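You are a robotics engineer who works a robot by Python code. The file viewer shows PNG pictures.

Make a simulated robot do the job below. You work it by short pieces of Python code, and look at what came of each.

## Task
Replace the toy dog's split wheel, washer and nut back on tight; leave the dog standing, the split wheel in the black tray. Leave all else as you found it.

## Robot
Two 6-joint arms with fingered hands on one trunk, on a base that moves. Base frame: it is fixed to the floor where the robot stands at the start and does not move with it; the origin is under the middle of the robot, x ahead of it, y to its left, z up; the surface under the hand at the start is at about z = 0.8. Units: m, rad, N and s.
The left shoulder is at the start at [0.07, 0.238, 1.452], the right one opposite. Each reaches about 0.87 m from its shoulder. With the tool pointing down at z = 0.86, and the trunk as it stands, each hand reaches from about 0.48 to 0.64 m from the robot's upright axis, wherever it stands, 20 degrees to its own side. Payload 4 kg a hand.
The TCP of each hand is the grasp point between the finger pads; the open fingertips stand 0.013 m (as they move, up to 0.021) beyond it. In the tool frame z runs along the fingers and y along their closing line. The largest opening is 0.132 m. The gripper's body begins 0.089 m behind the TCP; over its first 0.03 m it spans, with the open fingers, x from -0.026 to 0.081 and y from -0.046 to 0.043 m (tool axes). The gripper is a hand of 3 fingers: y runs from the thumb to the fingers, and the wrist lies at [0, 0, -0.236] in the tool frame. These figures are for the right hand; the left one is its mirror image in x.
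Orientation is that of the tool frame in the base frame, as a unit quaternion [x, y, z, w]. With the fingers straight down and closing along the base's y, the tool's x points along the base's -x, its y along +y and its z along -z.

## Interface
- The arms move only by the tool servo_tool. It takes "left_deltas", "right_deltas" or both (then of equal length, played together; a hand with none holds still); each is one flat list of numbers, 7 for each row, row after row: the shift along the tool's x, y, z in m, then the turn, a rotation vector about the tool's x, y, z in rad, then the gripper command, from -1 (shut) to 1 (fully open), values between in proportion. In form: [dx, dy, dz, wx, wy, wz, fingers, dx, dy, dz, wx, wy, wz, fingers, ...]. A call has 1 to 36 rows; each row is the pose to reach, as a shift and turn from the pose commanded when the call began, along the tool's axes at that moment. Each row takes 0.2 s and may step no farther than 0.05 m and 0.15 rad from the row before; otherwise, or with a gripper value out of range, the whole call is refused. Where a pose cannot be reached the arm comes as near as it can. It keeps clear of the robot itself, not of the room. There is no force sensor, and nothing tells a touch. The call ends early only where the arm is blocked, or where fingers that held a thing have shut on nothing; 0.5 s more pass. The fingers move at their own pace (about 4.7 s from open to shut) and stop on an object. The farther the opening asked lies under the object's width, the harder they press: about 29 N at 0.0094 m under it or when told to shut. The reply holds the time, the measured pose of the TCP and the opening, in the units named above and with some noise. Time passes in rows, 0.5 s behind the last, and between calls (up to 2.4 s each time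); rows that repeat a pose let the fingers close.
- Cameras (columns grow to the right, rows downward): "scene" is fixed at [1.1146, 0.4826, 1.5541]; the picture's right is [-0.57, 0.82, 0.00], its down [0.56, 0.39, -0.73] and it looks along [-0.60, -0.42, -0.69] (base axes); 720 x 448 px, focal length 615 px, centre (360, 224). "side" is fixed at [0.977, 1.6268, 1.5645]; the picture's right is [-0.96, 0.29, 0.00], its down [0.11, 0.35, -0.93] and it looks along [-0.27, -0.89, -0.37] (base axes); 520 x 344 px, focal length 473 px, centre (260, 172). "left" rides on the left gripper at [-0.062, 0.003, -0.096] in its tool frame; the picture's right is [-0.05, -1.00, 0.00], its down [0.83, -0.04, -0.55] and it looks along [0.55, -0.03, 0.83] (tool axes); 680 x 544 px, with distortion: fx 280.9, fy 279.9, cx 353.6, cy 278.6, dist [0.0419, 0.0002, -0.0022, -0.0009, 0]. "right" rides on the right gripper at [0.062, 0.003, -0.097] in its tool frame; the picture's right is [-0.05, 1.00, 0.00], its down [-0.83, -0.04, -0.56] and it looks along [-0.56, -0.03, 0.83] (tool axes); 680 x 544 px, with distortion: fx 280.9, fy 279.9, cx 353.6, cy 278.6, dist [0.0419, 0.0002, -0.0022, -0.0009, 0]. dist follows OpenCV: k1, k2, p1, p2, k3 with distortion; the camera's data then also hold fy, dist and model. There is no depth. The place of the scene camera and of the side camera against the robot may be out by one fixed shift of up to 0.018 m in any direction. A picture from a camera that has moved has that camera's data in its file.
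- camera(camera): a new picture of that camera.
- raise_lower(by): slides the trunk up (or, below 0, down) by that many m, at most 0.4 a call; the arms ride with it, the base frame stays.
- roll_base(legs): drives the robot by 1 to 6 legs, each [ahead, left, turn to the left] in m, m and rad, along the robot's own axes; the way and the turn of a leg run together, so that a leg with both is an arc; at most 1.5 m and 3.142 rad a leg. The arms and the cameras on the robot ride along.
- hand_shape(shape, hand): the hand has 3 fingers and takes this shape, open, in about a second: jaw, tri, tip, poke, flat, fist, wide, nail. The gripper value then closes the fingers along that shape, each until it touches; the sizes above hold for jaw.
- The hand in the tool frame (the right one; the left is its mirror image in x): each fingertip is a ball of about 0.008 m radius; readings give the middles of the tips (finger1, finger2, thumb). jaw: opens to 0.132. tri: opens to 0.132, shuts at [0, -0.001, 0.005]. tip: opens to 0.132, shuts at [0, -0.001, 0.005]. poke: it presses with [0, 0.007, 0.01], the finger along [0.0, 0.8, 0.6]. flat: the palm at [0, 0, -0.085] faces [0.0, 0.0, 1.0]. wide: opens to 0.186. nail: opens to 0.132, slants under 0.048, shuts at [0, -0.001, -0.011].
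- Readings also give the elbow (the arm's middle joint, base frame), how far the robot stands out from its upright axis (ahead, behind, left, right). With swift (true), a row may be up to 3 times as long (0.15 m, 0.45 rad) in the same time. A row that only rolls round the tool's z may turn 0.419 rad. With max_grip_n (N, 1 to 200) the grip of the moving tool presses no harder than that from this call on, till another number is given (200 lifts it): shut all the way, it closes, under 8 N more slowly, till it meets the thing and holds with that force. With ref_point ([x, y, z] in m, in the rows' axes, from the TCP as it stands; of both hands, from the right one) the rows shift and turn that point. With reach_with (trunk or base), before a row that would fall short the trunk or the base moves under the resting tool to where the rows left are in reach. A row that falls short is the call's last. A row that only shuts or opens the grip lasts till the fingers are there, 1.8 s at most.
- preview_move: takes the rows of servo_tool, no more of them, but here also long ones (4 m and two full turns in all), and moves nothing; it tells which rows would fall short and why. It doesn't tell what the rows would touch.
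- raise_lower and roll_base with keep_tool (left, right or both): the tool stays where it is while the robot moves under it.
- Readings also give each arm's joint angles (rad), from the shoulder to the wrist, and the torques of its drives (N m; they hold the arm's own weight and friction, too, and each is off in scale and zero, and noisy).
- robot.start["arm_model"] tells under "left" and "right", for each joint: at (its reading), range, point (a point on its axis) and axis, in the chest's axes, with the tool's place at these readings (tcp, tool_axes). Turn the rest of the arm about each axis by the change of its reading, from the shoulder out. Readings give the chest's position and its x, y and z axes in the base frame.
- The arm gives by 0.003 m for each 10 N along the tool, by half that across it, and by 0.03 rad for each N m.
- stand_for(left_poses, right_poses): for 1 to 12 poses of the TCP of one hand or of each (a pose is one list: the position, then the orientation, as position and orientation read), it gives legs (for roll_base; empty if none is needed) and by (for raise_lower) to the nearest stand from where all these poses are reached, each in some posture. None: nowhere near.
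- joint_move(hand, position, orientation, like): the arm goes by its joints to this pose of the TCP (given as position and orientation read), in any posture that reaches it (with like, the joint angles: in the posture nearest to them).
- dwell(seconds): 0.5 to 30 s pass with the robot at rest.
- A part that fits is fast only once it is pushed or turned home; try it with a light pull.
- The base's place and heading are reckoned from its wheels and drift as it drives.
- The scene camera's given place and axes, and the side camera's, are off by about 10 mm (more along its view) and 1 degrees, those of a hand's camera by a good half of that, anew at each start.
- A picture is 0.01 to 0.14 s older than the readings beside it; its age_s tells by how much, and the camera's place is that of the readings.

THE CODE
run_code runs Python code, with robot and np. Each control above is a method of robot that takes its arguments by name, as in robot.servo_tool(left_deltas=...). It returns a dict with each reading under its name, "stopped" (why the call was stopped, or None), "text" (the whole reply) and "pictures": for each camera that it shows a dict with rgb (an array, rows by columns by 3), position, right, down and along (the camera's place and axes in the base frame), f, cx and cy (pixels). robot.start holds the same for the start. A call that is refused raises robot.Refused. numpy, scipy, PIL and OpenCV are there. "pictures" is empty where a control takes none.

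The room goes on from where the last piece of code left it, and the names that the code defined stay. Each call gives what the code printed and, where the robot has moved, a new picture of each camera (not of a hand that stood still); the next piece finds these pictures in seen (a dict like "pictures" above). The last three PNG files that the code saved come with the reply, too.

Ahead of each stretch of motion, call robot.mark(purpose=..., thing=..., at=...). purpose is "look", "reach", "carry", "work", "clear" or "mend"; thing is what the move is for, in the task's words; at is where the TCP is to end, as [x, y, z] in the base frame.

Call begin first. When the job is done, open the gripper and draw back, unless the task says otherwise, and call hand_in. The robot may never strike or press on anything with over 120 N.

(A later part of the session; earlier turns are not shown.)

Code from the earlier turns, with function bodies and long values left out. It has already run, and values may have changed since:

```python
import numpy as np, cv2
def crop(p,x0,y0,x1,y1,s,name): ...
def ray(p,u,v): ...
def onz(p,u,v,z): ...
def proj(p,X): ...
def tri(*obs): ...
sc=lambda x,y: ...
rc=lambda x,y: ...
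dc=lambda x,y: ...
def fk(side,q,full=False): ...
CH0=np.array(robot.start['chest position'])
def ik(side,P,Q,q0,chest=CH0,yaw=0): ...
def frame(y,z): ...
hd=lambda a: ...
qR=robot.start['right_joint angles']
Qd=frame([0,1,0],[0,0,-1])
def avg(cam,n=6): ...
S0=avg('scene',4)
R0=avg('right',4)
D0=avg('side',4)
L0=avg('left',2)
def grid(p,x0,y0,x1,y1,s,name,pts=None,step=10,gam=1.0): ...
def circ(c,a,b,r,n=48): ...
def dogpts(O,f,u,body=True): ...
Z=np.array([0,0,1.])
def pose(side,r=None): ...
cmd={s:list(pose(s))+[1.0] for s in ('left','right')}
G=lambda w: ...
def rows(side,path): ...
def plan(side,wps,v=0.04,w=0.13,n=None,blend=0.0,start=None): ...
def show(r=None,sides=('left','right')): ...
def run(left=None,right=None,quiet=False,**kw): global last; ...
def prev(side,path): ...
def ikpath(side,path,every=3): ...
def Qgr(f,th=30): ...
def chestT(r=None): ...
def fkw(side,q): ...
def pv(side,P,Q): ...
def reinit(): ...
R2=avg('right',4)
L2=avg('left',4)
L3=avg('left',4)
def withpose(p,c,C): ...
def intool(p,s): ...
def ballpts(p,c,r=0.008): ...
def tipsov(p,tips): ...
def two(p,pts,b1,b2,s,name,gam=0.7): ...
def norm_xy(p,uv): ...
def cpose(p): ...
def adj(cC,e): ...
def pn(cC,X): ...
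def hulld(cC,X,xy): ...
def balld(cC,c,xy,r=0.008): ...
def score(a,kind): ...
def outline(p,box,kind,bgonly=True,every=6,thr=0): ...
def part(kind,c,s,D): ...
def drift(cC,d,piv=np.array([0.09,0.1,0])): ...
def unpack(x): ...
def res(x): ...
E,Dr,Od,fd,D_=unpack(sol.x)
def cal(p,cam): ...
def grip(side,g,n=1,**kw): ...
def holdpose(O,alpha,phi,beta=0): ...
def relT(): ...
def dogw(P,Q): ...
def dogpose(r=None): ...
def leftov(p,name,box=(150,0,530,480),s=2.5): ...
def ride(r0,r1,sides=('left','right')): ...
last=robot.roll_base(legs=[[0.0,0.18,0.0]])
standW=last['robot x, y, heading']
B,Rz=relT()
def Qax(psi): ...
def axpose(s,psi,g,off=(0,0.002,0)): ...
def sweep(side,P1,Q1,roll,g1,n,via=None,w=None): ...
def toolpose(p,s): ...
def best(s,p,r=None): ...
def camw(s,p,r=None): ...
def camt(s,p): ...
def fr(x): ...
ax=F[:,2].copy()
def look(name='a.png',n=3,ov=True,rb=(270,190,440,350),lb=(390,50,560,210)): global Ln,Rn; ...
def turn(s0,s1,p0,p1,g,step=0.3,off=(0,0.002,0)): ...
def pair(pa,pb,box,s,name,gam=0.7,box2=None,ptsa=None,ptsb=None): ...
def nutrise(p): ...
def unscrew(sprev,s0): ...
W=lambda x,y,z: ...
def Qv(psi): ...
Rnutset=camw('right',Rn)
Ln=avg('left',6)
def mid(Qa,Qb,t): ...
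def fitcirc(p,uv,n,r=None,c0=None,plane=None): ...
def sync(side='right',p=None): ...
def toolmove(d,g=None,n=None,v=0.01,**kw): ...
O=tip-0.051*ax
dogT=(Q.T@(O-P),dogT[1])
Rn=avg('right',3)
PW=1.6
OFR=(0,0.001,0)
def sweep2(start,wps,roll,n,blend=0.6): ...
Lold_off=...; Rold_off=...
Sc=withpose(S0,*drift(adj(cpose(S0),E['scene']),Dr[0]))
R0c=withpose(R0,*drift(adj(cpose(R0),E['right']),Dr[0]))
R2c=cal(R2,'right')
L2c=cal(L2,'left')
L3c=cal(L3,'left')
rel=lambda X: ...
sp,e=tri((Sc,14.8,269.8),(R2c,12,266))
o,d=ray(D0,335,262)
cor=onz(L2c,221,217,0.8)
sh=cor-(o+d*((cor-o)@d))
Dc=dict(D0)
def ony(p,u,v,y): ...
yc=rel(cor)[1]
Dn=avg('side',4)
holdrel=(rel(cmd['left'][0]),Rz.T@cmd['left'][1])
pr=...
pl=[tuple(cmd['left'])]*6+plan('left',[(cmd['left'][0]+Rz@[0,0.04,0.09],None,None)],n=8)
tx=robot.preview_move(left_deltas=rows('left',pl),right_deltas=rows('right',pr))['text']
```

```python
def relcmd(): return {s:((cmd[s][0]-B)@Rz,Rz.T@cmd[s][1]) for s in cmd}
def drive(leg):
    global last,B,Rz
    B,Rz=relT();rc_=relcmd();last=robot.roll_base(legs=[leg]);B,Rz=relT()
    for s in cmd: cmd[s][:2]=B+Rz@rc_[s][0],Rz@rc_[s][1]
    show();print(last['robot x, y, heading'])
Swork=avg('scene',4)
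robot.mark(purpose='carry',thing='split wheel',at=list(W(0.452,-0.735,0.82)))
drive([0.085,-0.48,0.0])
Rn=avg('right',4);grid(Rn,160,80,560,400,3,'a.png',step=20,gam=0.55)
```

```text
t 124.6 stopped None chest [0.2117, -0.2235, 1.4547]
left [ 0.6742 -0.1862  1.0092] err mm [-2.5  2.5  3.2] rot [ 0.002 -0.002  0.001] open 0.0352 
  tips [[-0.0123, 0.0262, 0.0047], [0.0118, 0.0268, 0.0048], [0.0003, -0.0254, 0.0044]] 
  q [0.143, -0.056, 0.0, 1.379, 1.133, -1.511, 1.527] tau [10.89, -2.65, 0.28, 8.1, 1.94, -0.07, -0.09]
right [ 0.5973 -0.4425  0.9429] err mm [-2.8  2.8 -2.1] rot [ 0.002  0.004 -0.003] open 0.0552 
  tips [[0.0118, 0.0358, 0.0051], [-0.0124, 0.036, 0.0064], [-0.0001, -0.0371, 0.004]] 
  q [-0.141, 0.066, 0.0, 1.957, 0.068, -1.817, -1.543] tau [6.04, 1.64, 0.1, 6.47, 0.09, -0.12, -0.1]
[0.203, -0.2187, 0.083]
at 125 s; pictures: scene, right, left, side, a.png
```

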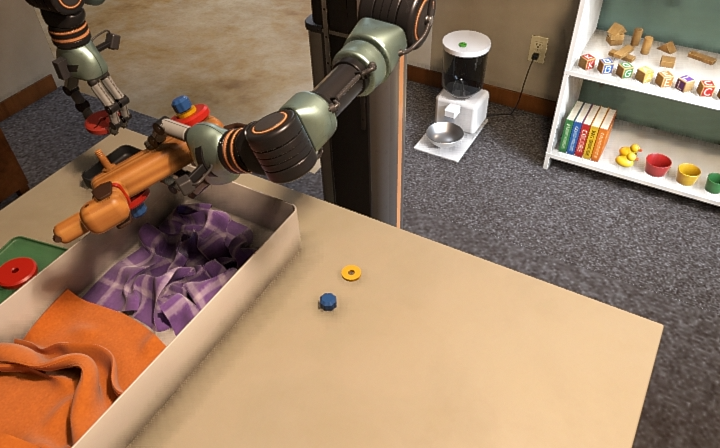

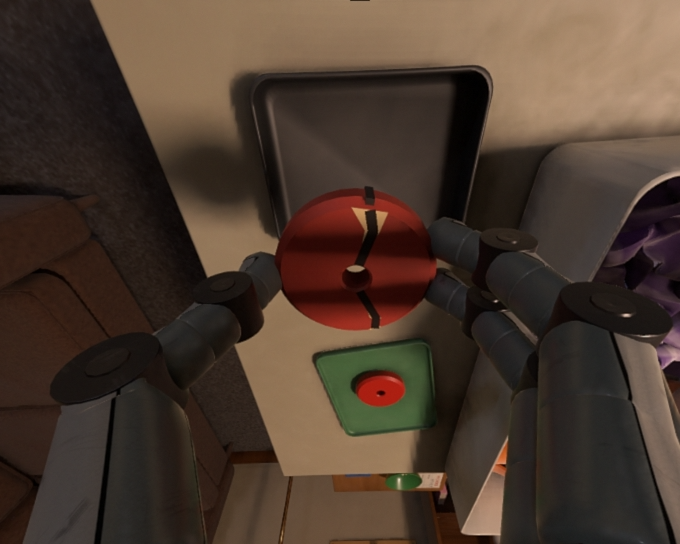

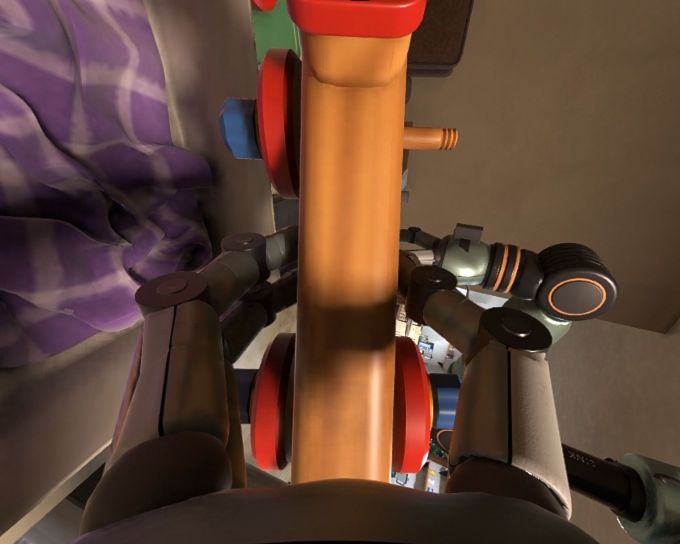

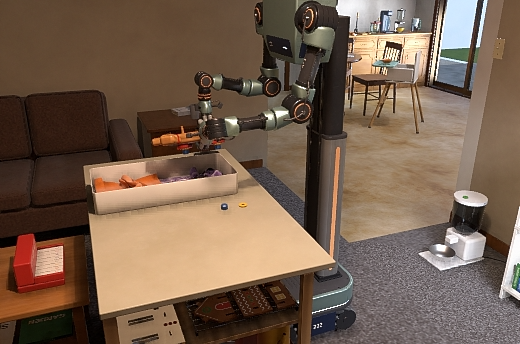

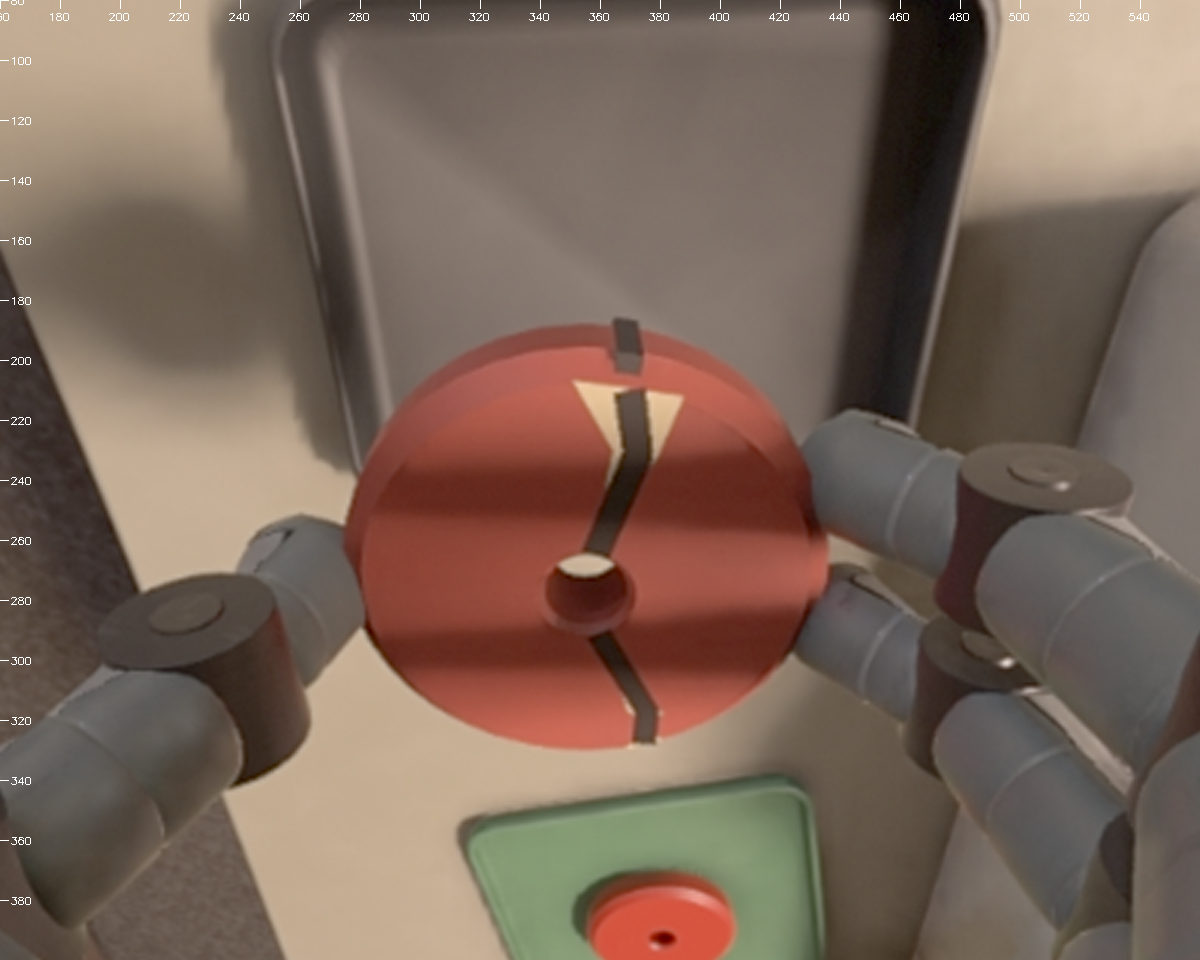

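```python
sync('right',Rn);sync('left');p=camw('right',Rn);RT=p
for z in (0.815,0.822,0.83):
    print(z,[rel(onz(p,*uv,z)).round(3) for uv in ((252,100),(279,235),(492,90),(465,220),(370,69))])
print('floor',[rel(onz(p,*uv,0.803)).round(3) for uv in ((274,100),(455,90),(370,88))])
print('spare',rel(onz(p,381,392.5,0.817)),tri((p,381,392.5),(Sc,14.8,269.8)),'green',[rel(onz(p,*uv,0.808)).round(3) for uv in ((315,356),(428,341),(437,425),(348,434))])
print('bin rim',rel(onz(p,600,262,0.888)),rel(onz(p,463,532,0.888)),'TCP',rel(cmd['right'][0]))
pt=camt('right',Rn);print(fitcirc(pt,[(280.5,272),(430.5,272),(355,330.5),(355,206.3),(300,228),(410,226)],Z,r=0.0291,c0=np.zeros(3)))
```

```text
0.815 [array([ 0.311, -0.315,  0.815]), array([ 0.408, -0.317,  0.815]), array([ 0.314, -0.159,  0.815]), array([ 0.402, -0.16 ,  0.815]), array([ 0.298, -0.237,  0.815])]
0.822 [array([ 0.311, -0.313,  0.822]), array([ 0.405, -0.315,  0.822]), array([ 0.313, -0.162,  0.822]), array([ 0.399, -0.162,  0.822]), array([ 0.299, -0.237,  0.822])]
0.83 [array([ 0.311, -0.31 ,  0.83 ]), array([ 0.401, -0.313,  0.83 ]), array([ 0.313, -0.165,  0.83 ]), array([ 0.395, -0.166,  0.83 ]), array([ 0.299, -0.238,  0.83 ])]
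floor [array([ 0.312, -0.303,  0.803]), array([ 0.312, -0.179,  0.803]), array([ 0.308, -0.237,  0.803])]
spare [ 0.6373 -0.2284  0.817 ] (array([ 0.869 , -0.3937,  0.811 ]), [0.0025, 0.0025]) green [array([ 0.573, -0.308,  0.808]), array([ 0.553, -0.174,  0.808]), array([ 0.735, -0.143,  0.808]), array([ 0.756, -0.279,  0.808])]
bin rim [ 0.4023 -0.1037  0.888 ] [ 0.8908 -0.1071  0.888 ] TCP [ 0.3676 -0.2509  0.9435]
(array([ 0.0004,  0.0011, -0.0023]), np.float64(0.029099958978902996), np.float64(0.00021909316799054515))
at 125 s; pictures: none, as the robot has not moved
```

```python
Pb=W(0.365,-0.239,0.8178)
pr=plan('right',[(W(0.365,-0.239,0.88),Qv(0),-1),(W(0.365,-0.239,0.83),Qv(0),-1)],v=0.03,blend=0.6)
pr+=plan('right',[(Pb,None,-1)],n=3,start=pr[-1]);prev('right',pr)
robot.mark(purpose='carry',thing='split wheel',at=list(Pb))
run(right=pr);Rn=avg('right',2);print(best('right',Rn)[0])
```

```text
every row is in reach
right fingertips at the last pose, as now bent (base frame): [[0.579, -0.396, 0.813], [0.603, -0.394, 0.812], [0.597, -0.467, 0.814]]
t 127.0 stopped None chest [0.2091, -0.2219, 1.4549]
left [ 0.6741 -0.1853  1.0091] err mm [ 0.7 -0.4  0.1] rot [-0. -0.  0.] open 0.0352 
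  tips [[-0.0123, 0.0262, 0.0047], [0.0118, 0.0268, 0.0048], [0.0003, -0.0254, 0.0044]] 
  q [0.143, -0.056, 0.0, 1.381, 1.133, -1.511, 1.527] tau [11.31, -2.56, 0.15, 7.8, 2.03, -0.02, -0.12]
right [ 0.5937 -0.4301  0.8203] err mm [0.6 0.2 2.5] rot [-0.     0.004 -0.002] open 0.0554 
  tips [[0.0119, 0.0359, 0.0055], [-0.0119, 0.0356, 0.0051], [-0.0001, -0.0371, 0.004]] 
  q [-0.127, 0.012, 0.0, 1.546, 0.01, -1.422, -1.569] tau [6.09, -0.02, 0.11, 6.42, -0.09, -0.19, -0.11]
[ 0.594  -0.4299  0.8193]
at 127 s; pictures: scene, right, side
```

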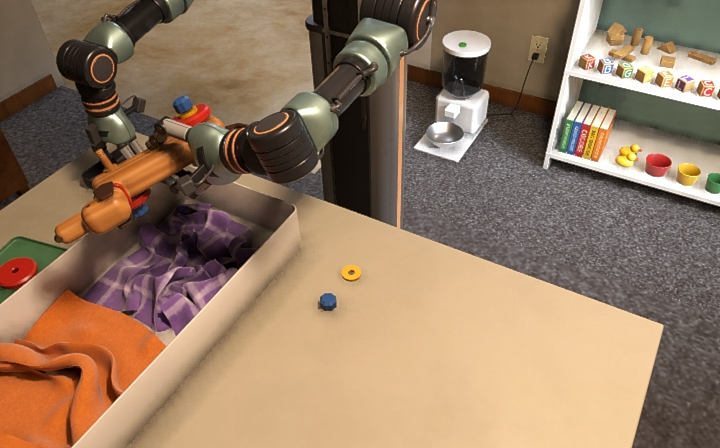

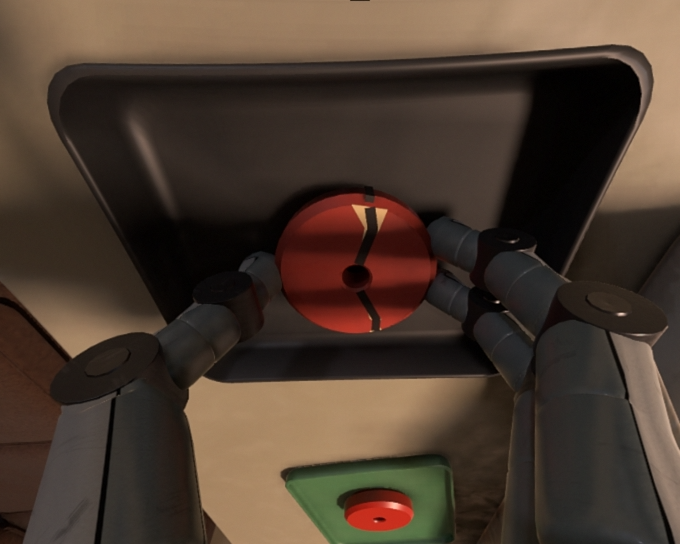

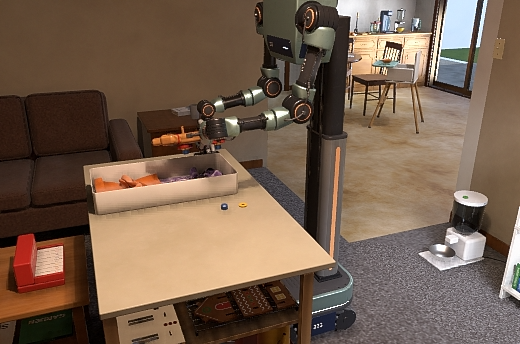

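```python
RT2=camw('right',Rn);print('spare',tri((RT,381,392.5),(RT2,379,519.5)),rel(onz(RT2,379,519.5,0.817)))
P,Q,_=cmd['right']
run(right=[(P-[0,0,0.002],Q,-1)],quiet=True);print(pose('right')[0],last['right_joint torques'])
robot.mark(purpose='clear',thing='split wheel',at=list(Pb+[0,0,0.06]))
grip('right',G(0.074));Rb=Rn;Rn=avg('right',3);pair(Rb,Rn,(260,170,450,350),4,'a.png',gam=0.55)
```

```text
spare (array([ 0.8567, -0.3971,  0.8215]), [0.0001, 0.0001]) [ 0.6466 -0.2282  0.817 ]
[ 0.5936 -0.4303  0.8186] [5.94, 0.76, 0.17, 4.92, 0.16, 0.12, -0.11]
t 128.9 stopped None chest [0.2094, -0.2207, 1.456]
left [ 0.6731 -0.1844  1.0084] err mm [-0.3  0.5 -0.6] rot [-0. -0.  0.] open 0.0352 
  tips [[-0.0123, 0.0262, 0.0047], [0.0118, 0.0268, 0.0048], [0.0003, -0.0254, 0.0044]] 
  q [0.143, -0.056, 0.0, 1.379, 1.133, -1.511, 1.527] tau [11.51, -2.72, 0.23, 7.68, 2.05, -0.02, -0.11]
right [ 0.594  -0.4299  0.8171] err mm [0.9 0.4 1.3] rot [ 0.  0. -0.] open 0.0751 
  tips [[0.0115, 0.0486, 0.0055], [-0.0121, 0.044, 0.0051], [0.0005, -0.0459, 0.0045]] 
  q [-0.126, 0.01, 0.0, 1.541, 0.009, -1.414, -1.569] tau [5.14, 0.25, 0.0, 5.47, 0.06, 0.02, -0.12]
at 129 s; pictures: scene, right, side, a.png
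```

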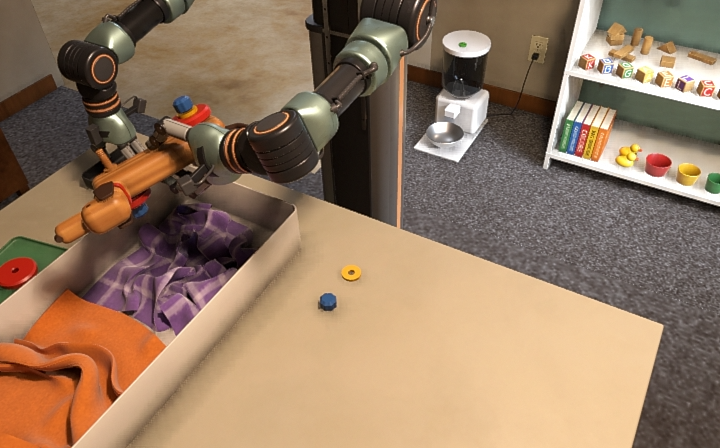

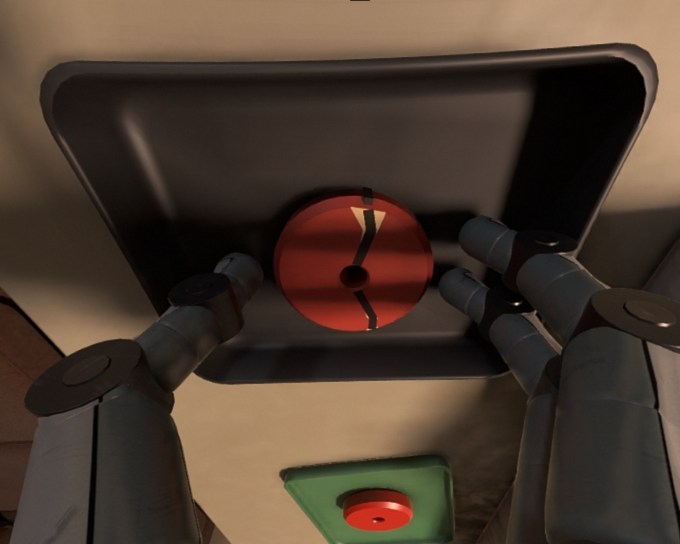

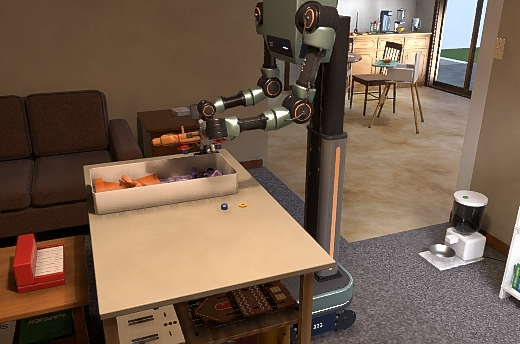

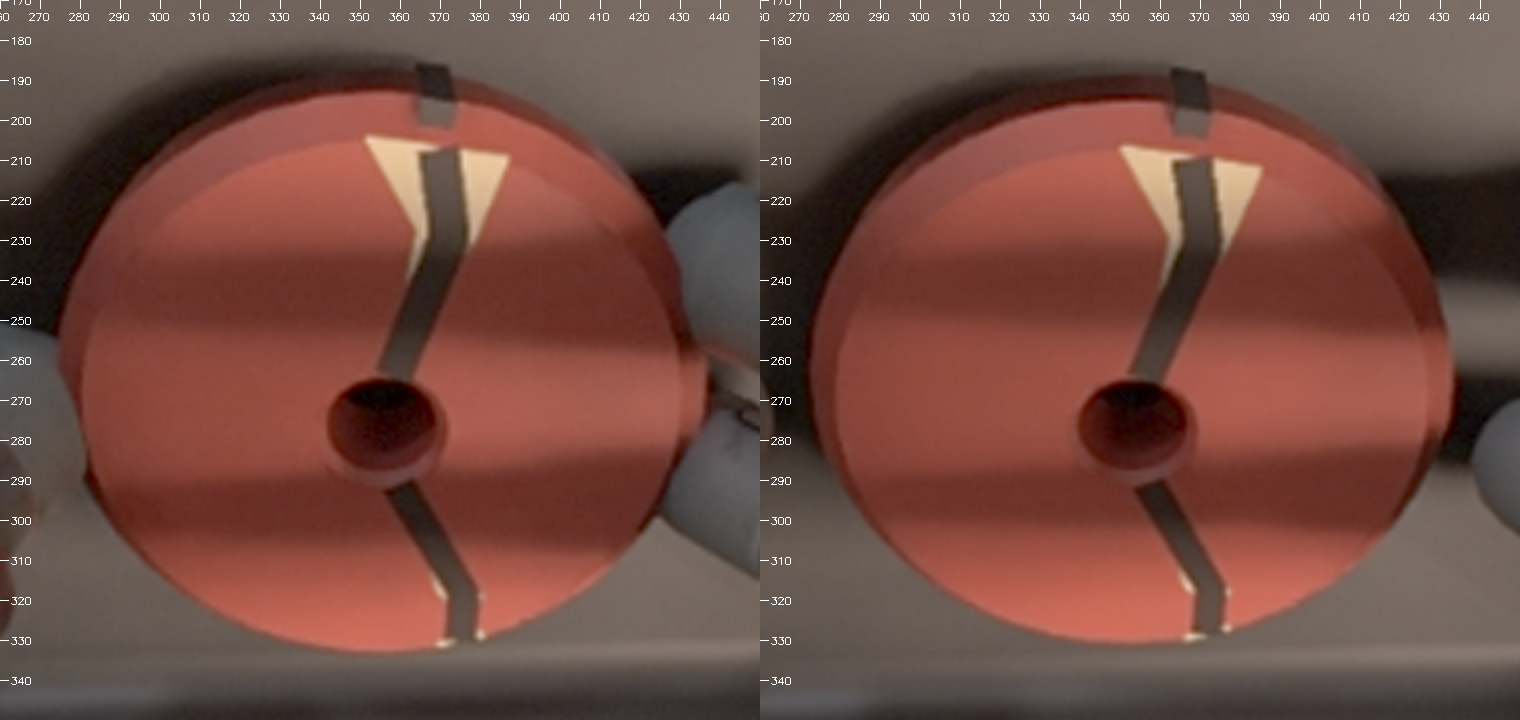

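```python
Ps=np.array([0.858,-0.397,0.82])
pr=plan('right',[(Pb+[0,0,0.055],None,G(0.076)),(np.r_[Ps[:2],1.045],Qv(0),G(0.082))],v=0.042,blend=0.8);prev('right',pr)
robot.mark(purpose='reach',thing='spare wheel',at=list(Ps))
if run(right=pr):
    RT3=camw('right',avg('right',2))
    last=robot.raise_lower(by=-0.18,keep_tool='left');cmd['right'][0]=cmd['right'][0]-[0,0,0.18];show()
    Rn=avg('right',4);grid(Rn,270,140,450,300,6,'a.png',gam=0.7)
```

```text
every row is in reach
right fingertips at the last pose, as now bent (base frame): [[0.842, -0.349, 1.041], [0.867, -0.352, 1.041], [0.862, -0.443, 1.042]]
t 131.6 stopped None chest [0.2103, -0.2219, 1.455]
left [ 0.6728 -0.1844  1.0086] err mm [-0.6  0.5 -0.4] rot [-0. -0.  0.] open 0.0352 
  tips [[-0.0123, 0.0262, 0.0047], [0.0118, 0.0268, 0.0048], [0.0003, -0.0254, 0.0044]] 
  q [0.138, -0.056, 0.0, 1.388, 1.133, -1.511, 1.529] tau [11.62, -2.53, 0.22, 7.44, 2.03, 0.01, -0.13]
right [ 0.8595 -0.3955  1.0469] err mm [1.5 1.5 1.9] rot [-0.002  0.004 -0.002] open 0.08 
  tips [[0.0114, 0.0477, 0.0045], [-0.0119, 0.0482, 0.0051], [-0.0002, -0.0493, 0.0041]] 
  q [0.782, -0.016, 0.0, 0.998, -0.016, -1.78, -1.56] tau [17.84, -0.08, 0.0, 6.45, 0.0, -0.02, -0.12]
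t 134.6 stopped None chest [0.2104, -0.2198, 1.2753]
left [ 0.6744 -0.183   1.0084] err mm [ 1.   1.9 -0.6] rot [ 0.001 -0.     0.   ] open 0.0352 
  tips [[-0.0123, 0.0262, 0.0047], [0.0118, 0.0268, 0.0048], [0.0003, -0.0254, 0.0044]] 
  q [0.22, -0.087, 0.0, 1.868, 1.131, -1.751, 2.037] tau [12.1, -2.79, 0.23, 7.36, 1.9, 0.95, -0.16]
right [ 0.8589 -0.3959  0.8663] err mm [0.9 1.1 1.3] rot [-0.004  0.002 -0.   ] open 0.08 
  tips [[0.0114, 0.0477, 0.0045], [-0.0119, 0.0482, 0.0051], [-0.0002, -0.0493, 0.0041]] 
  q [0.784, -0.016, 0.0, 1.0, -0.016, -1.78, -1.56] tau [19.15, -0.22, 0.19, 5.79, -0.09, -0.08, -0.09]
at 135 s; pictures: scene, right, side, a.png
```

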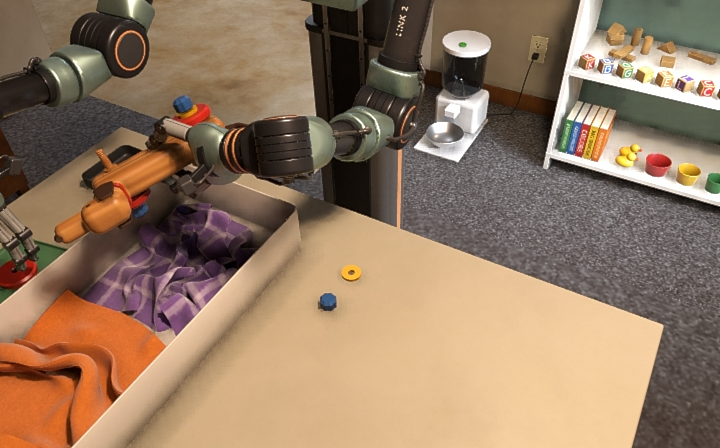

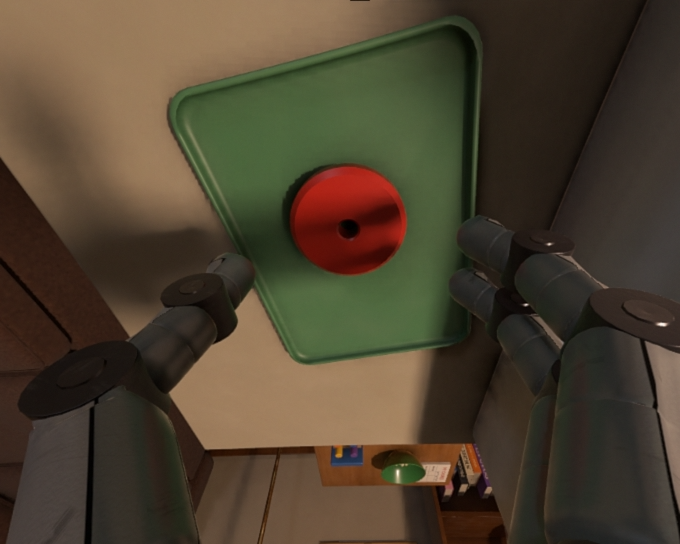

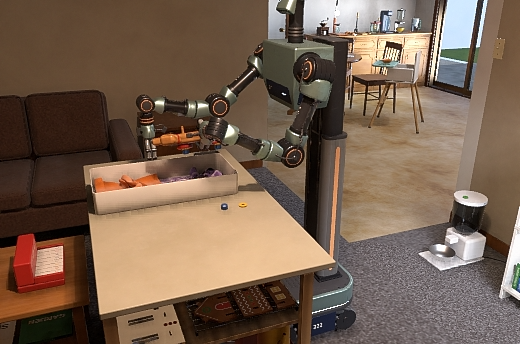

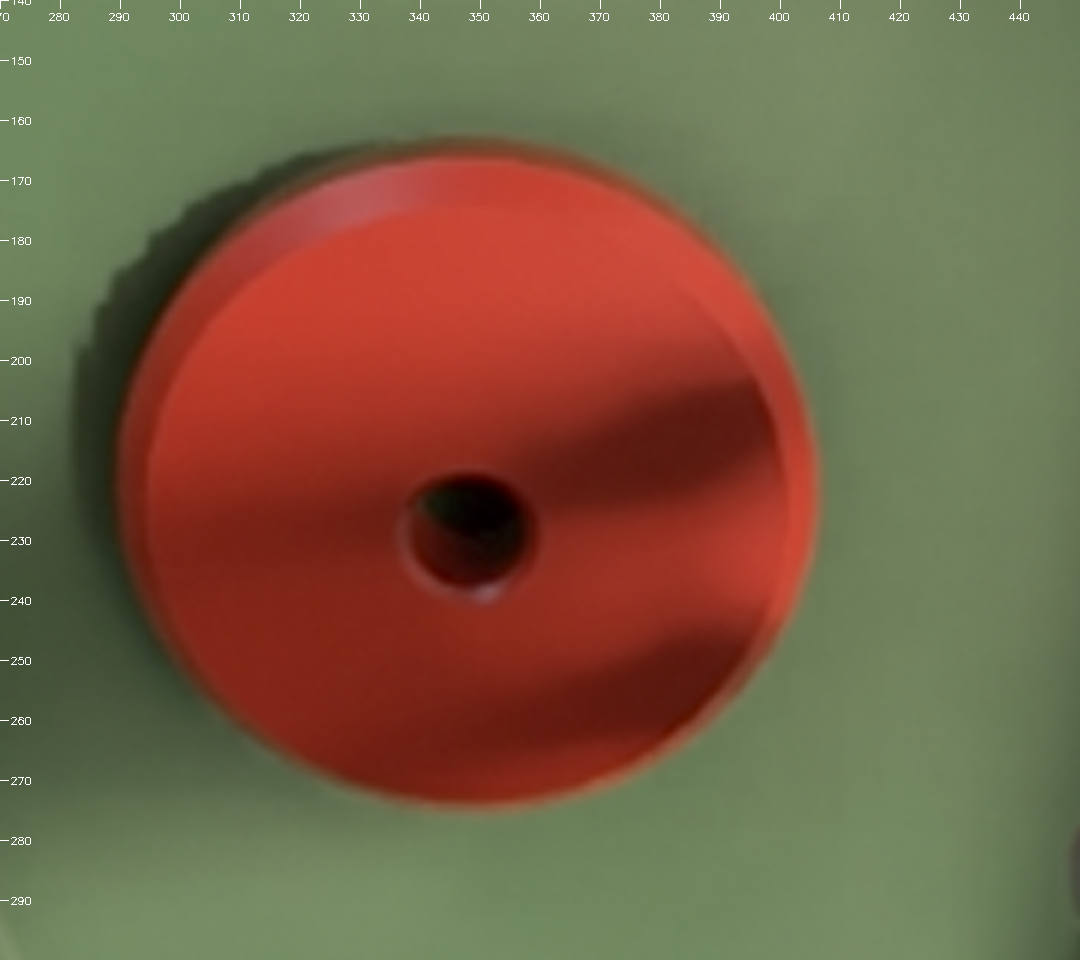

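```python
p=camw('right',Rn);c,_,e=fitcirc(p,[(294.6,225),(401.7,225),(348,174),(349,273.8),(310,188.5),(386,189)],Z,r=0.0291,c0=Ps);print(c,e,tri((p,348.3,229.2),(RT2,379,519.5)),tri((p,348.3,229.2),(RT,381,392.5)))
sync('right',Rn);Q=Qv(0);Pg2=c+[0,0,0.0005]-Q@np.array([0.0003,0.0012,0])
robot.mark(purpose='reach',thing='spare wheel',at=list(Pg2))
pr=plan('right',[(Pg2+[0,0,0.022],Q,G(0.078)),(Pg2,Q,G(0.076))],v=0.012,blend=0.5)
run(right=pr);Rn=avg('right',3);pair(Rold_off,Rn,(260,170,450,350),4,'a.png',gam=0.7);Pr,Qr_=best('right',Rn);print('wheel top in tool',Qr_.T@(c-Pr))
```

```text
[ 0.8612 -0.3985  0.8191] 4.928629013254207e-05 (array([ 0.8602, -0.3975,  0.8206]), [0.0009, 0.0009]) (array([ 0.8609, -0.3976,  0.819 ]), [0.0009, 0.0009])
t 136.3 stopped None chest [0.2102, -0.2198, 1.2756]
left [ 0.6734 -0.184   1.0079] err mm [-0.   0.9 -1.1] rot [-0. -0.  0.] open 0.0352 
  tips [[-0.0123, 0.0262, 0.0047], [0.0118, 0.0268, 0.0048], [0.0003, -0.0254, 0.0044]] 
  q [0.218, -0.086, 0.0, 1.866, 1.133, -1.751, 2.033] tau [12.17, -2.94, 0.26, 7.2, 1.8, 0.9, -0.12]
right [ 0.8616 -0.3998  0.8208] err mm [-0.  -0.1  1.2] rot [ 0.002 -0.004 -0.002] open 0.077 
  tips [[0.012, 0.0464, 0.0049], [-0.0121, 0.046, 0.0045], [0.0003, -0.047, 0.0037]] 
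  q [0.784, -0.005, 0.0, 0.85, -0.003, -1.625, -1.566] tau [17.99, -0.09, 0.2, 6.44, -0.06, -0.13, -0.09]
wheel top in tool [0.001  0.0005 0.0018]
at 136 s; pictures: scene, right, side, a.png
```

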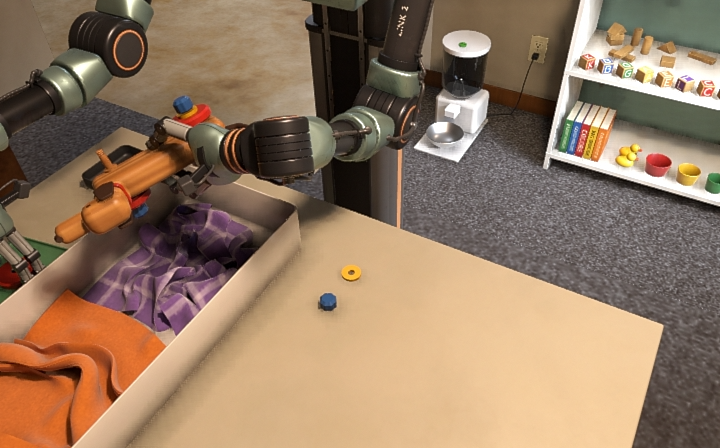

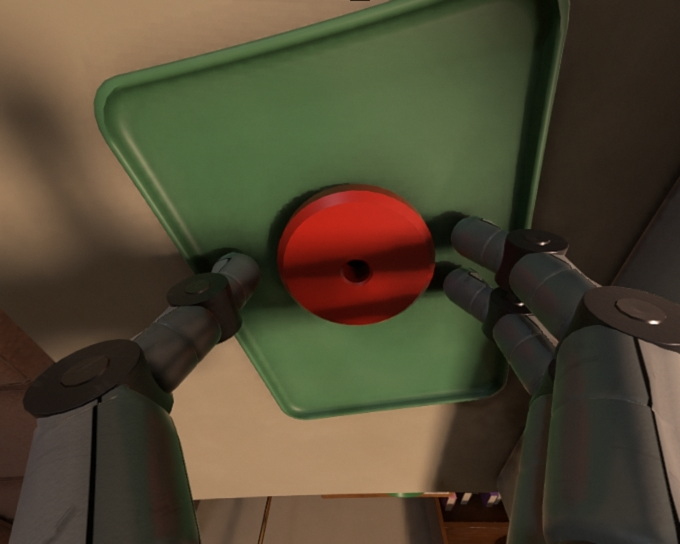

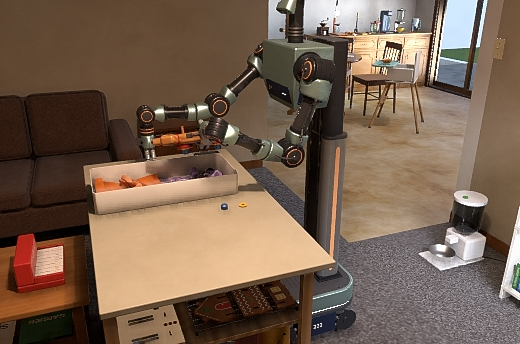

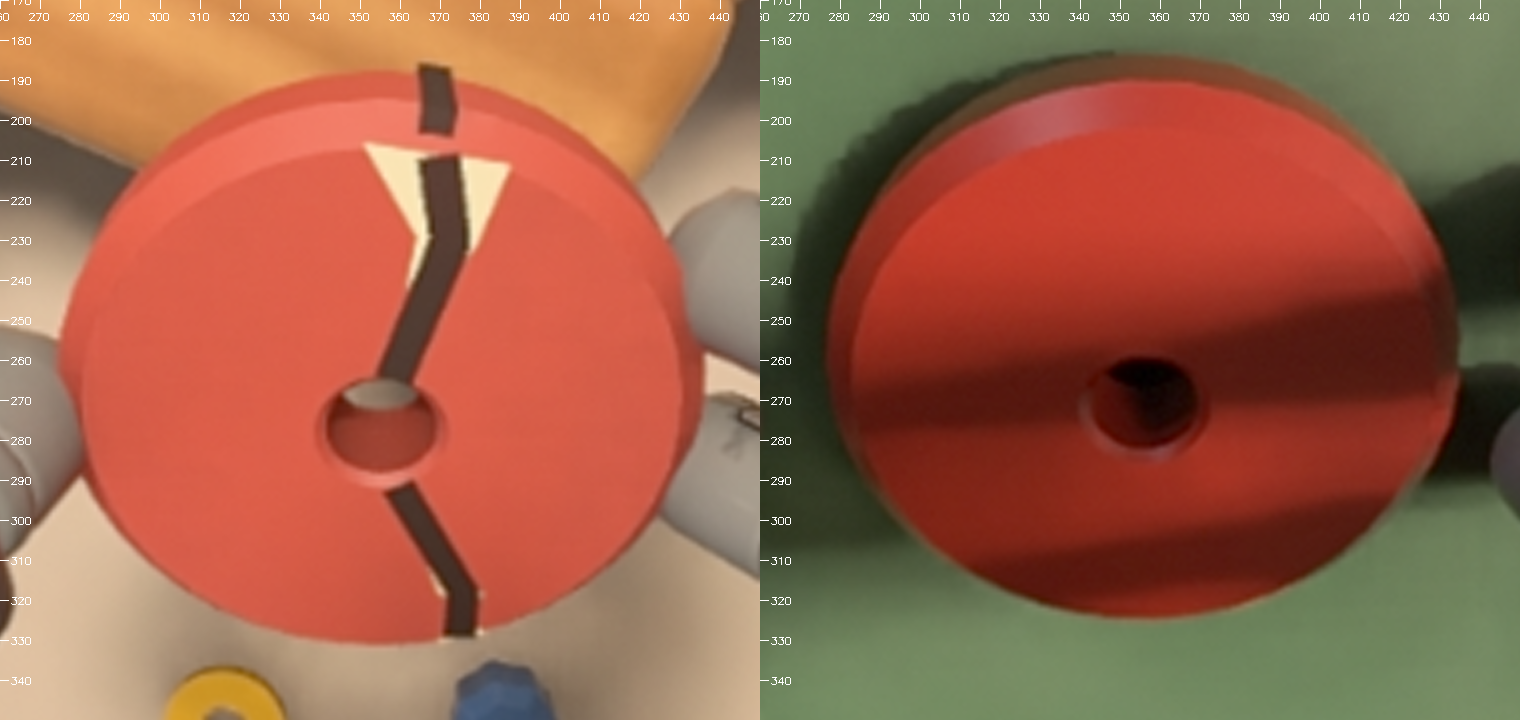

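```python
P,Q,_=cmd['right'];P=P-[0,0,0.0015]
run(right=[(P,Q,G(0.07)),(P,Q,-1)],max_grip_n=15);Rb=avg('right',3)
if last['right_opening']>0.053:
    robot.mark(purpose='carry',thing='spare wheel',at=list(O+0.036*ax))
    run(right=plan('right',[(P+[0,0,0.045],Q,-1)],v=0.015))
    Rn=avg('right',3);pair(Rb,Rn,(260,170,450,350),4,'a.png',gam=0.7)
```

```text
t 137.9 stopped None chest [0.2103, -0.2198, 1.2756]
left [ 0.6734 -0.184   1.0079] err mm [-0.   0.9 -1.1] rot [-0. -0.  0.] open 0.0352 
  tips [[-0.0123, 0.0262, 0.0047], [0.0118, 0.0268, 0.0048], [0.0003, -0.0254, 0.0044]] 
  q [0.218, -0.086, 0.0, 1.866, 1.133, -1.749, 2.033] tau [11.95, -2.82, 0.21, 7.45, 1.77, 0.9, -0.11]
right [ 0.863  -0.4011  0.8191] err mm [ 1.4 -1.4  1. ] rot [ 0.002 -0.004 -0.002] open 0.056 
  tips [[0.013, 0.0362, 0.0048], [-0.0112, 0.0358, 0.0054], [0.0006, -0.0364, 0.0037]] 
  q [0.785, -0.005, 0.0, 0.84, -0.003, -1.618, -1.566] tau [18.7, 0.43, 0.09, 6.35, -0.01, -0.1, -0.1]
t 139.3 stopped None chest [0.2102, -0.2198, 1.2756]
left [ 0.6734 -0.184   1.0078] err mm [-0.   0.9 -1.2] rot [-0. -0.  0.] open 0.0352 
  tips [[-0.0123, 0.0262, 0.0047], [0.0118, 0.0268, 0.0048], [0.0003, -0.0254, 0.0044]] 
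  q [0.218, -0.086, 0.0, 1.866, 1.133, -1.749, 2.033] tau [12.09, -2.87, 0.29, 7.35, 1.78, 0.9, -0.11]
right [ 0.8602 -0.3985  0.8653] err mm [-1.4  1.2  2.2] rot [ 0.002 -0.004 -0.002] open 0.0554 
  tips [[0.013, 0.0362, 0.0048], [-0.0112, 0.0358, 0.0054], [0.0006, -0.0364, 0.0037]] 
  q [0.782, -0.009, 0.0, 0.993, -0.005, -1.766, -1.564] tau [19.45, -0.29, 0.24, 6.0, -0.02, -0.03, -0.12]
at 139 s; pictures: scene, right, side, a.png
```

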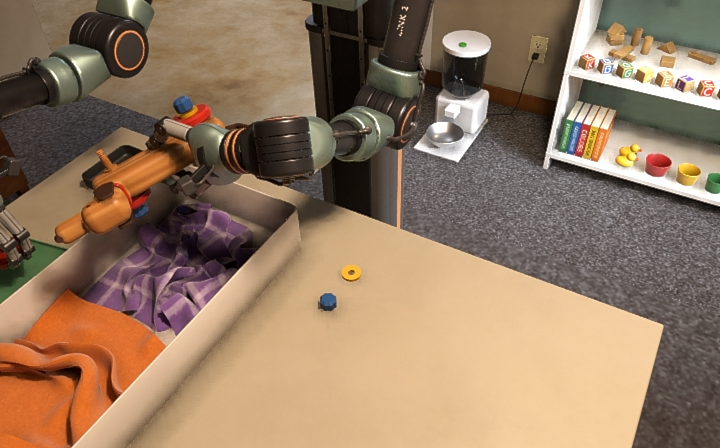

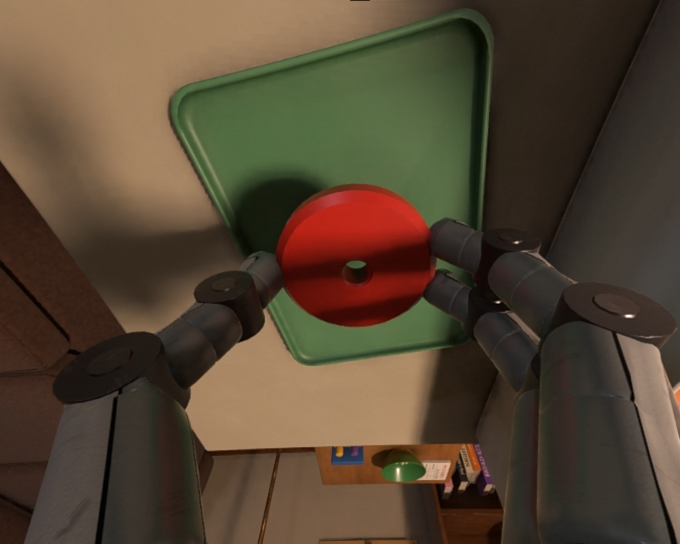

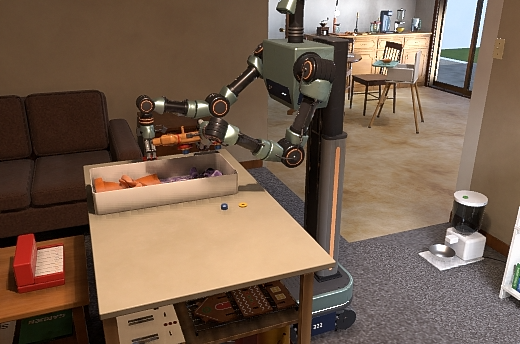

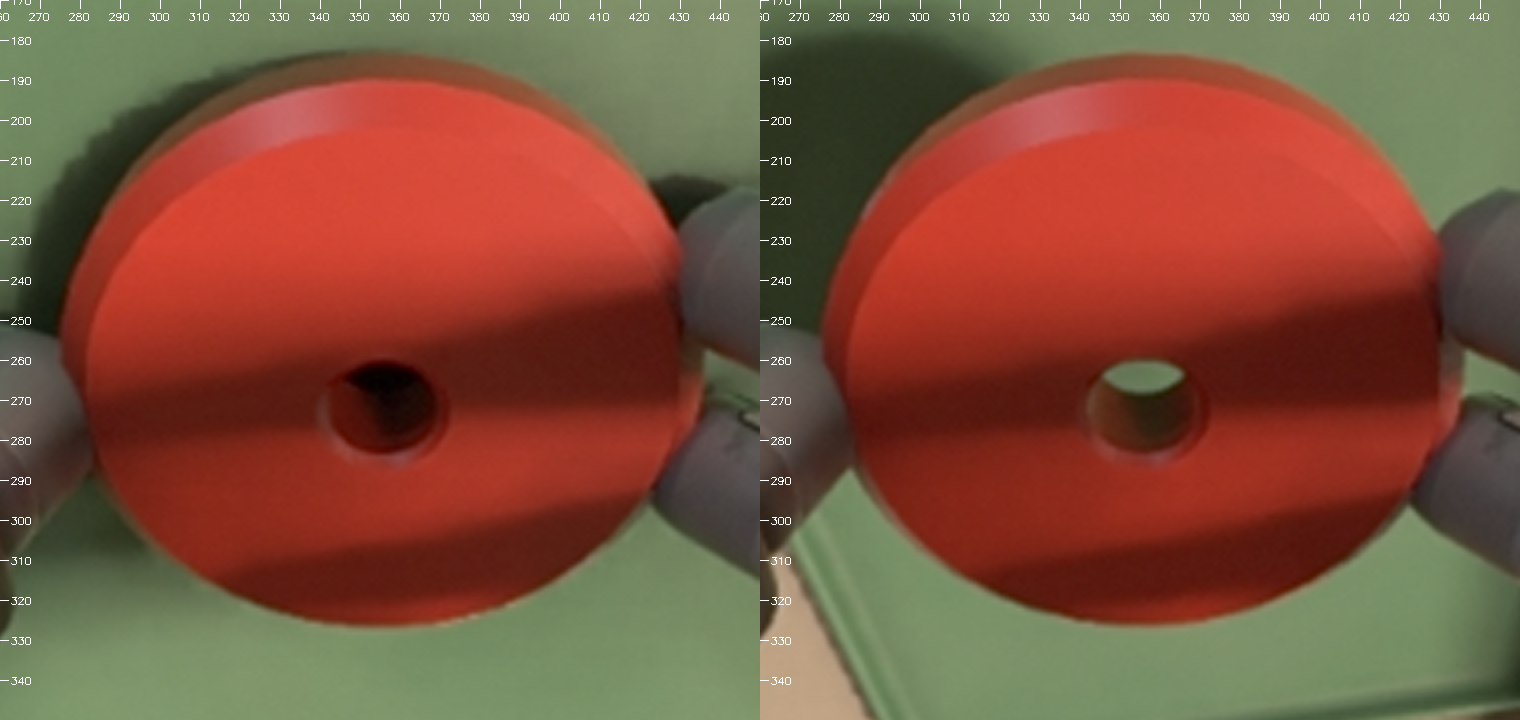

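```python
robot.mark(purpose='carry',thing='spare wheel',at=list(O+0.036*ax))
last=robot.raise_lower(by=0.18,keep_tool='left');cmd['right'][0]=cmd['right'][0]+[0,0,0.18];show()
if not last['stopped'] and pose('left')[0][2]>0.99 and pose('right')[0][2]>1.0:
    drive([-0.085,0.48,0.0]);print(standW)
```

```text
t 142.4 stopped None chest [0.2123, -0.2205, 1.4567]
left [ 0.6743 -0.1853  1.0078] err mm [ 0.9 -0.4 -1.2] rot [-0. -0.  0.] open 0.0352 
  tips [[-0.0123, 0.0262, 0.0047], [0.0118, 0.0268, 0.0048], [0.0003, -0.0254, 0.0044]] 
  q [0.141, -0.054, 0.0, 1.379, 1.134, -1.51, 1.522] tau [11.52, -2.26, 0.21, 7.51, 1.95, 0.04, -0.13]
right [ 0.8621 -0.3997  1.0443] err mm [ 0.5 -0.   1.2] rot [ 0.002 -0.004 -0.002] open 0.0554 
  tips [[0.013, 0.0362, 0.0048], [-0.0112, 0.0358, 0.0054], [0.0006, -0.0364, 0.0037]] 
  q [0.78, -0.007, 0.0, 0.993, -0.005, -1.766, -1.564] tau [18.64, -0.18, -0.02, 5.96, 0.01, 0.01, -0.09]
t 145.6 stopped None chest [0.0857, 0.2625, 1.4566]
left [0.5488 0.3018 1.0087] err mm [ 2.   3.7 -0.3] rot [ 0.001 -0.     0.   ] open 0.0352 
  tips [[-0.0123, 0.0262, 0.0047], [0.0118, 0.0268, 0.0048], [0.0003, -0.0254, 0.0044]] 
  q [0.14, -0.056, 0.0, 1.386, 1.133, -1.511, 1.527] tau [10.79, -1.77, 0.24, 8.11, 1.95, -0.08, -0.11]
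right [0.7361 0.0853 1.0427] err mm [ 1.1  2.  -0.4] rot [ 0.    -0.002 -0.002] open 0.0554 
  tips [[0.013, 0.0362, 0.0048], [-0.0112, 0.0358, 0.0054], [0.0006, -0.0364, 0.0037]] 
  q [0.78, -0.007, 0.0, 0.995, -0.005, -1.768, -1.566] tau [18.42, -0.73, 0.02, 6.55, 0.11, -0.18, -0.1]
[0.0809, 0.2678, 0.084]
[0.0786, 0.2615, 0.089]
at 146 s; pictures: scene, right, left, side
```

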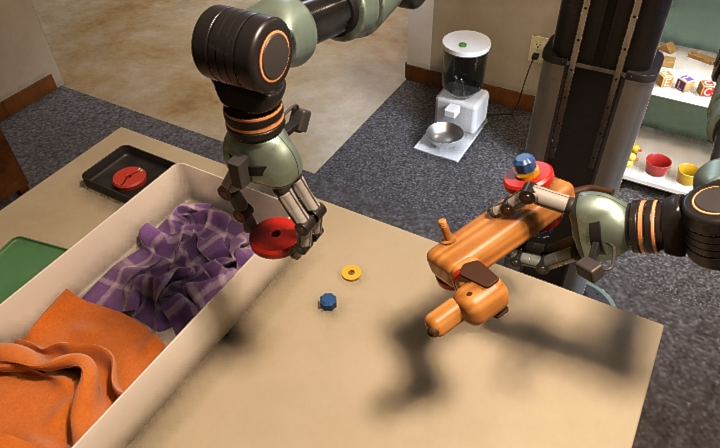

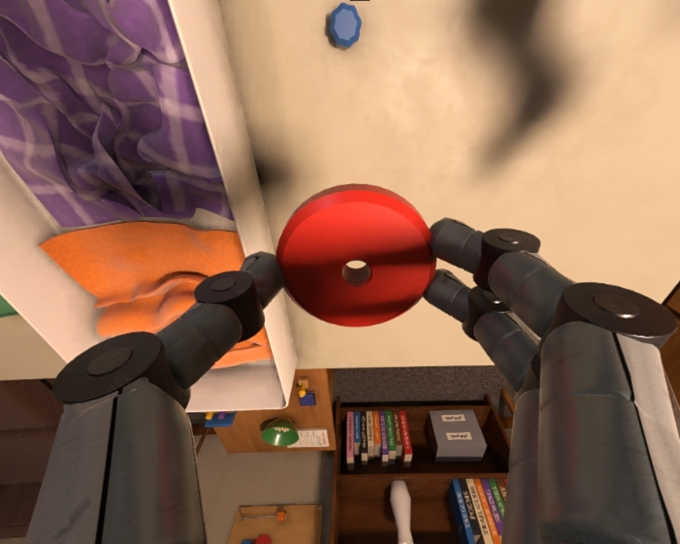

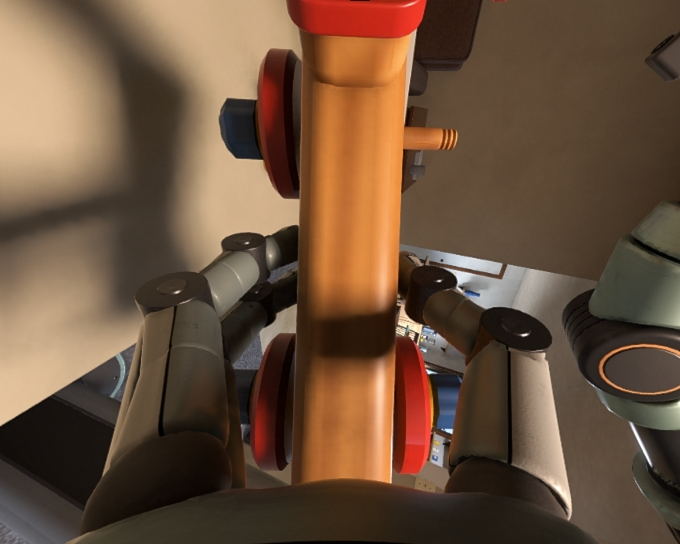

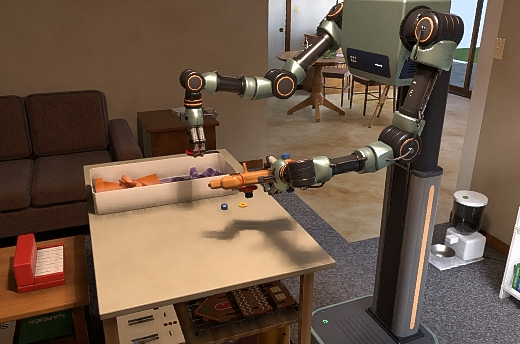

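```python
Rn=avg('right',3);RB=camw('right',Rn);sync('right',Rn);sync('left');B,Rz=relT()
print('nut now',onz(RB,344,22,0.8185),'before',onz(Rnutset,365,280,0.8185))
PL=cmd['left'][0]-Rz@[0,0.04,0.09];QL=cmd['left'][1]
O=PL+QL@dogT[0];F=QL@dogT[1];ax=F[:,2].copy()
OFR=(0.001,0.0012,0)
pr=sweep2(tuple(cmd['right']),[(axpose(0.125,PW,0,OFR)[0],Qax(0),-1),(axpose(0.09,PW,0,OFR)[0],Qax(0),-1)],PW,14,blend=0.5)
pr+=plan('right',[axpose(0.074,PW,-1,OFR)],n=3,start=pr[-1])
pl=plan('left',[(PL,None,None)],n=7);pl+=[pl[-1]]*(len(pr)-len(pl))
tx=robot.preview_move(left_deltas=rows('left',pl),right_deltas=rows('right',pr))['text'];print(tx)
if 'short' not in tx:
    robot.mark(purpose='carry',thing='spare wheel',at=list(O+0.037*ax));run(left=pl,right=pr)
    look('a.png',n=5,ov=False,rb=(220,160,500,360),lb=(380,20,560,220));pair(Lold_off,Ln,(425,105,505,175),10,'b.png',gam=0.6)
```

```text
nut now [0.6353 0.0749 0.8185] before [0.6346 0.0784 0.8185]
every row is in reach
left fingertips at the last pose, as now bent (base frame): [[0.563, 0.27, 0.893], [0.54, 0.267, 0.892], [0.553, 0.25, 0.94]]
right fingertips at the last pose, as now bent (base frame): [[0.645, 0.207, 0.967], [0.646, 0.185, 0.958], [0.573, 0.191, 0.965]]
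t 149.4 stopped None chest [0.0841, 0.2658, 1.4553]
left [0.5496 0.2631 0.9199] err mm [-2.5  1.2  1.2] rot [-0.002 -0.001  0.001] open 0.0352 
  tips [[-0.0123, 0.0262, 0.0047], [0.0118, 0.0268, 0.0048], [0.0003, -0.0254, 0.0044]] 
  q [0.241, -0.119, 0.0, 0.949, 1.122, -1.337, 1.236] tau [12.04, -3.85, 0.25, 6.88, 1.87, -0.56, -0.11]
right [0.6094 0.1924 0.9676] err mm [-0.5  1.7 -0.1] rot [ 0.002 -0.003  0.003] open 0.0554 
  tips [[0.013, 0.0362, 0.0048], [-0.0112, 0.0358, 0.0054], [0.0006, -0.0364, 0.0037]] 
  q [0.33, -0.077, 0.0, 1.417, 0.311, -1.733, 0.105] tau [12.73, -1.19, 0.23, 6.53, 0.36, 0.01, -0.16]
TCP s=0.0726 axle in tool [ 0.0014 -0.0014  0.    ] dir [ 0.0046  0.0022 -1.    ] left moved mm [-3.5  0.5  0.5]
at 149 s; pictures: scene, right, left, side, a.png, b.png
```

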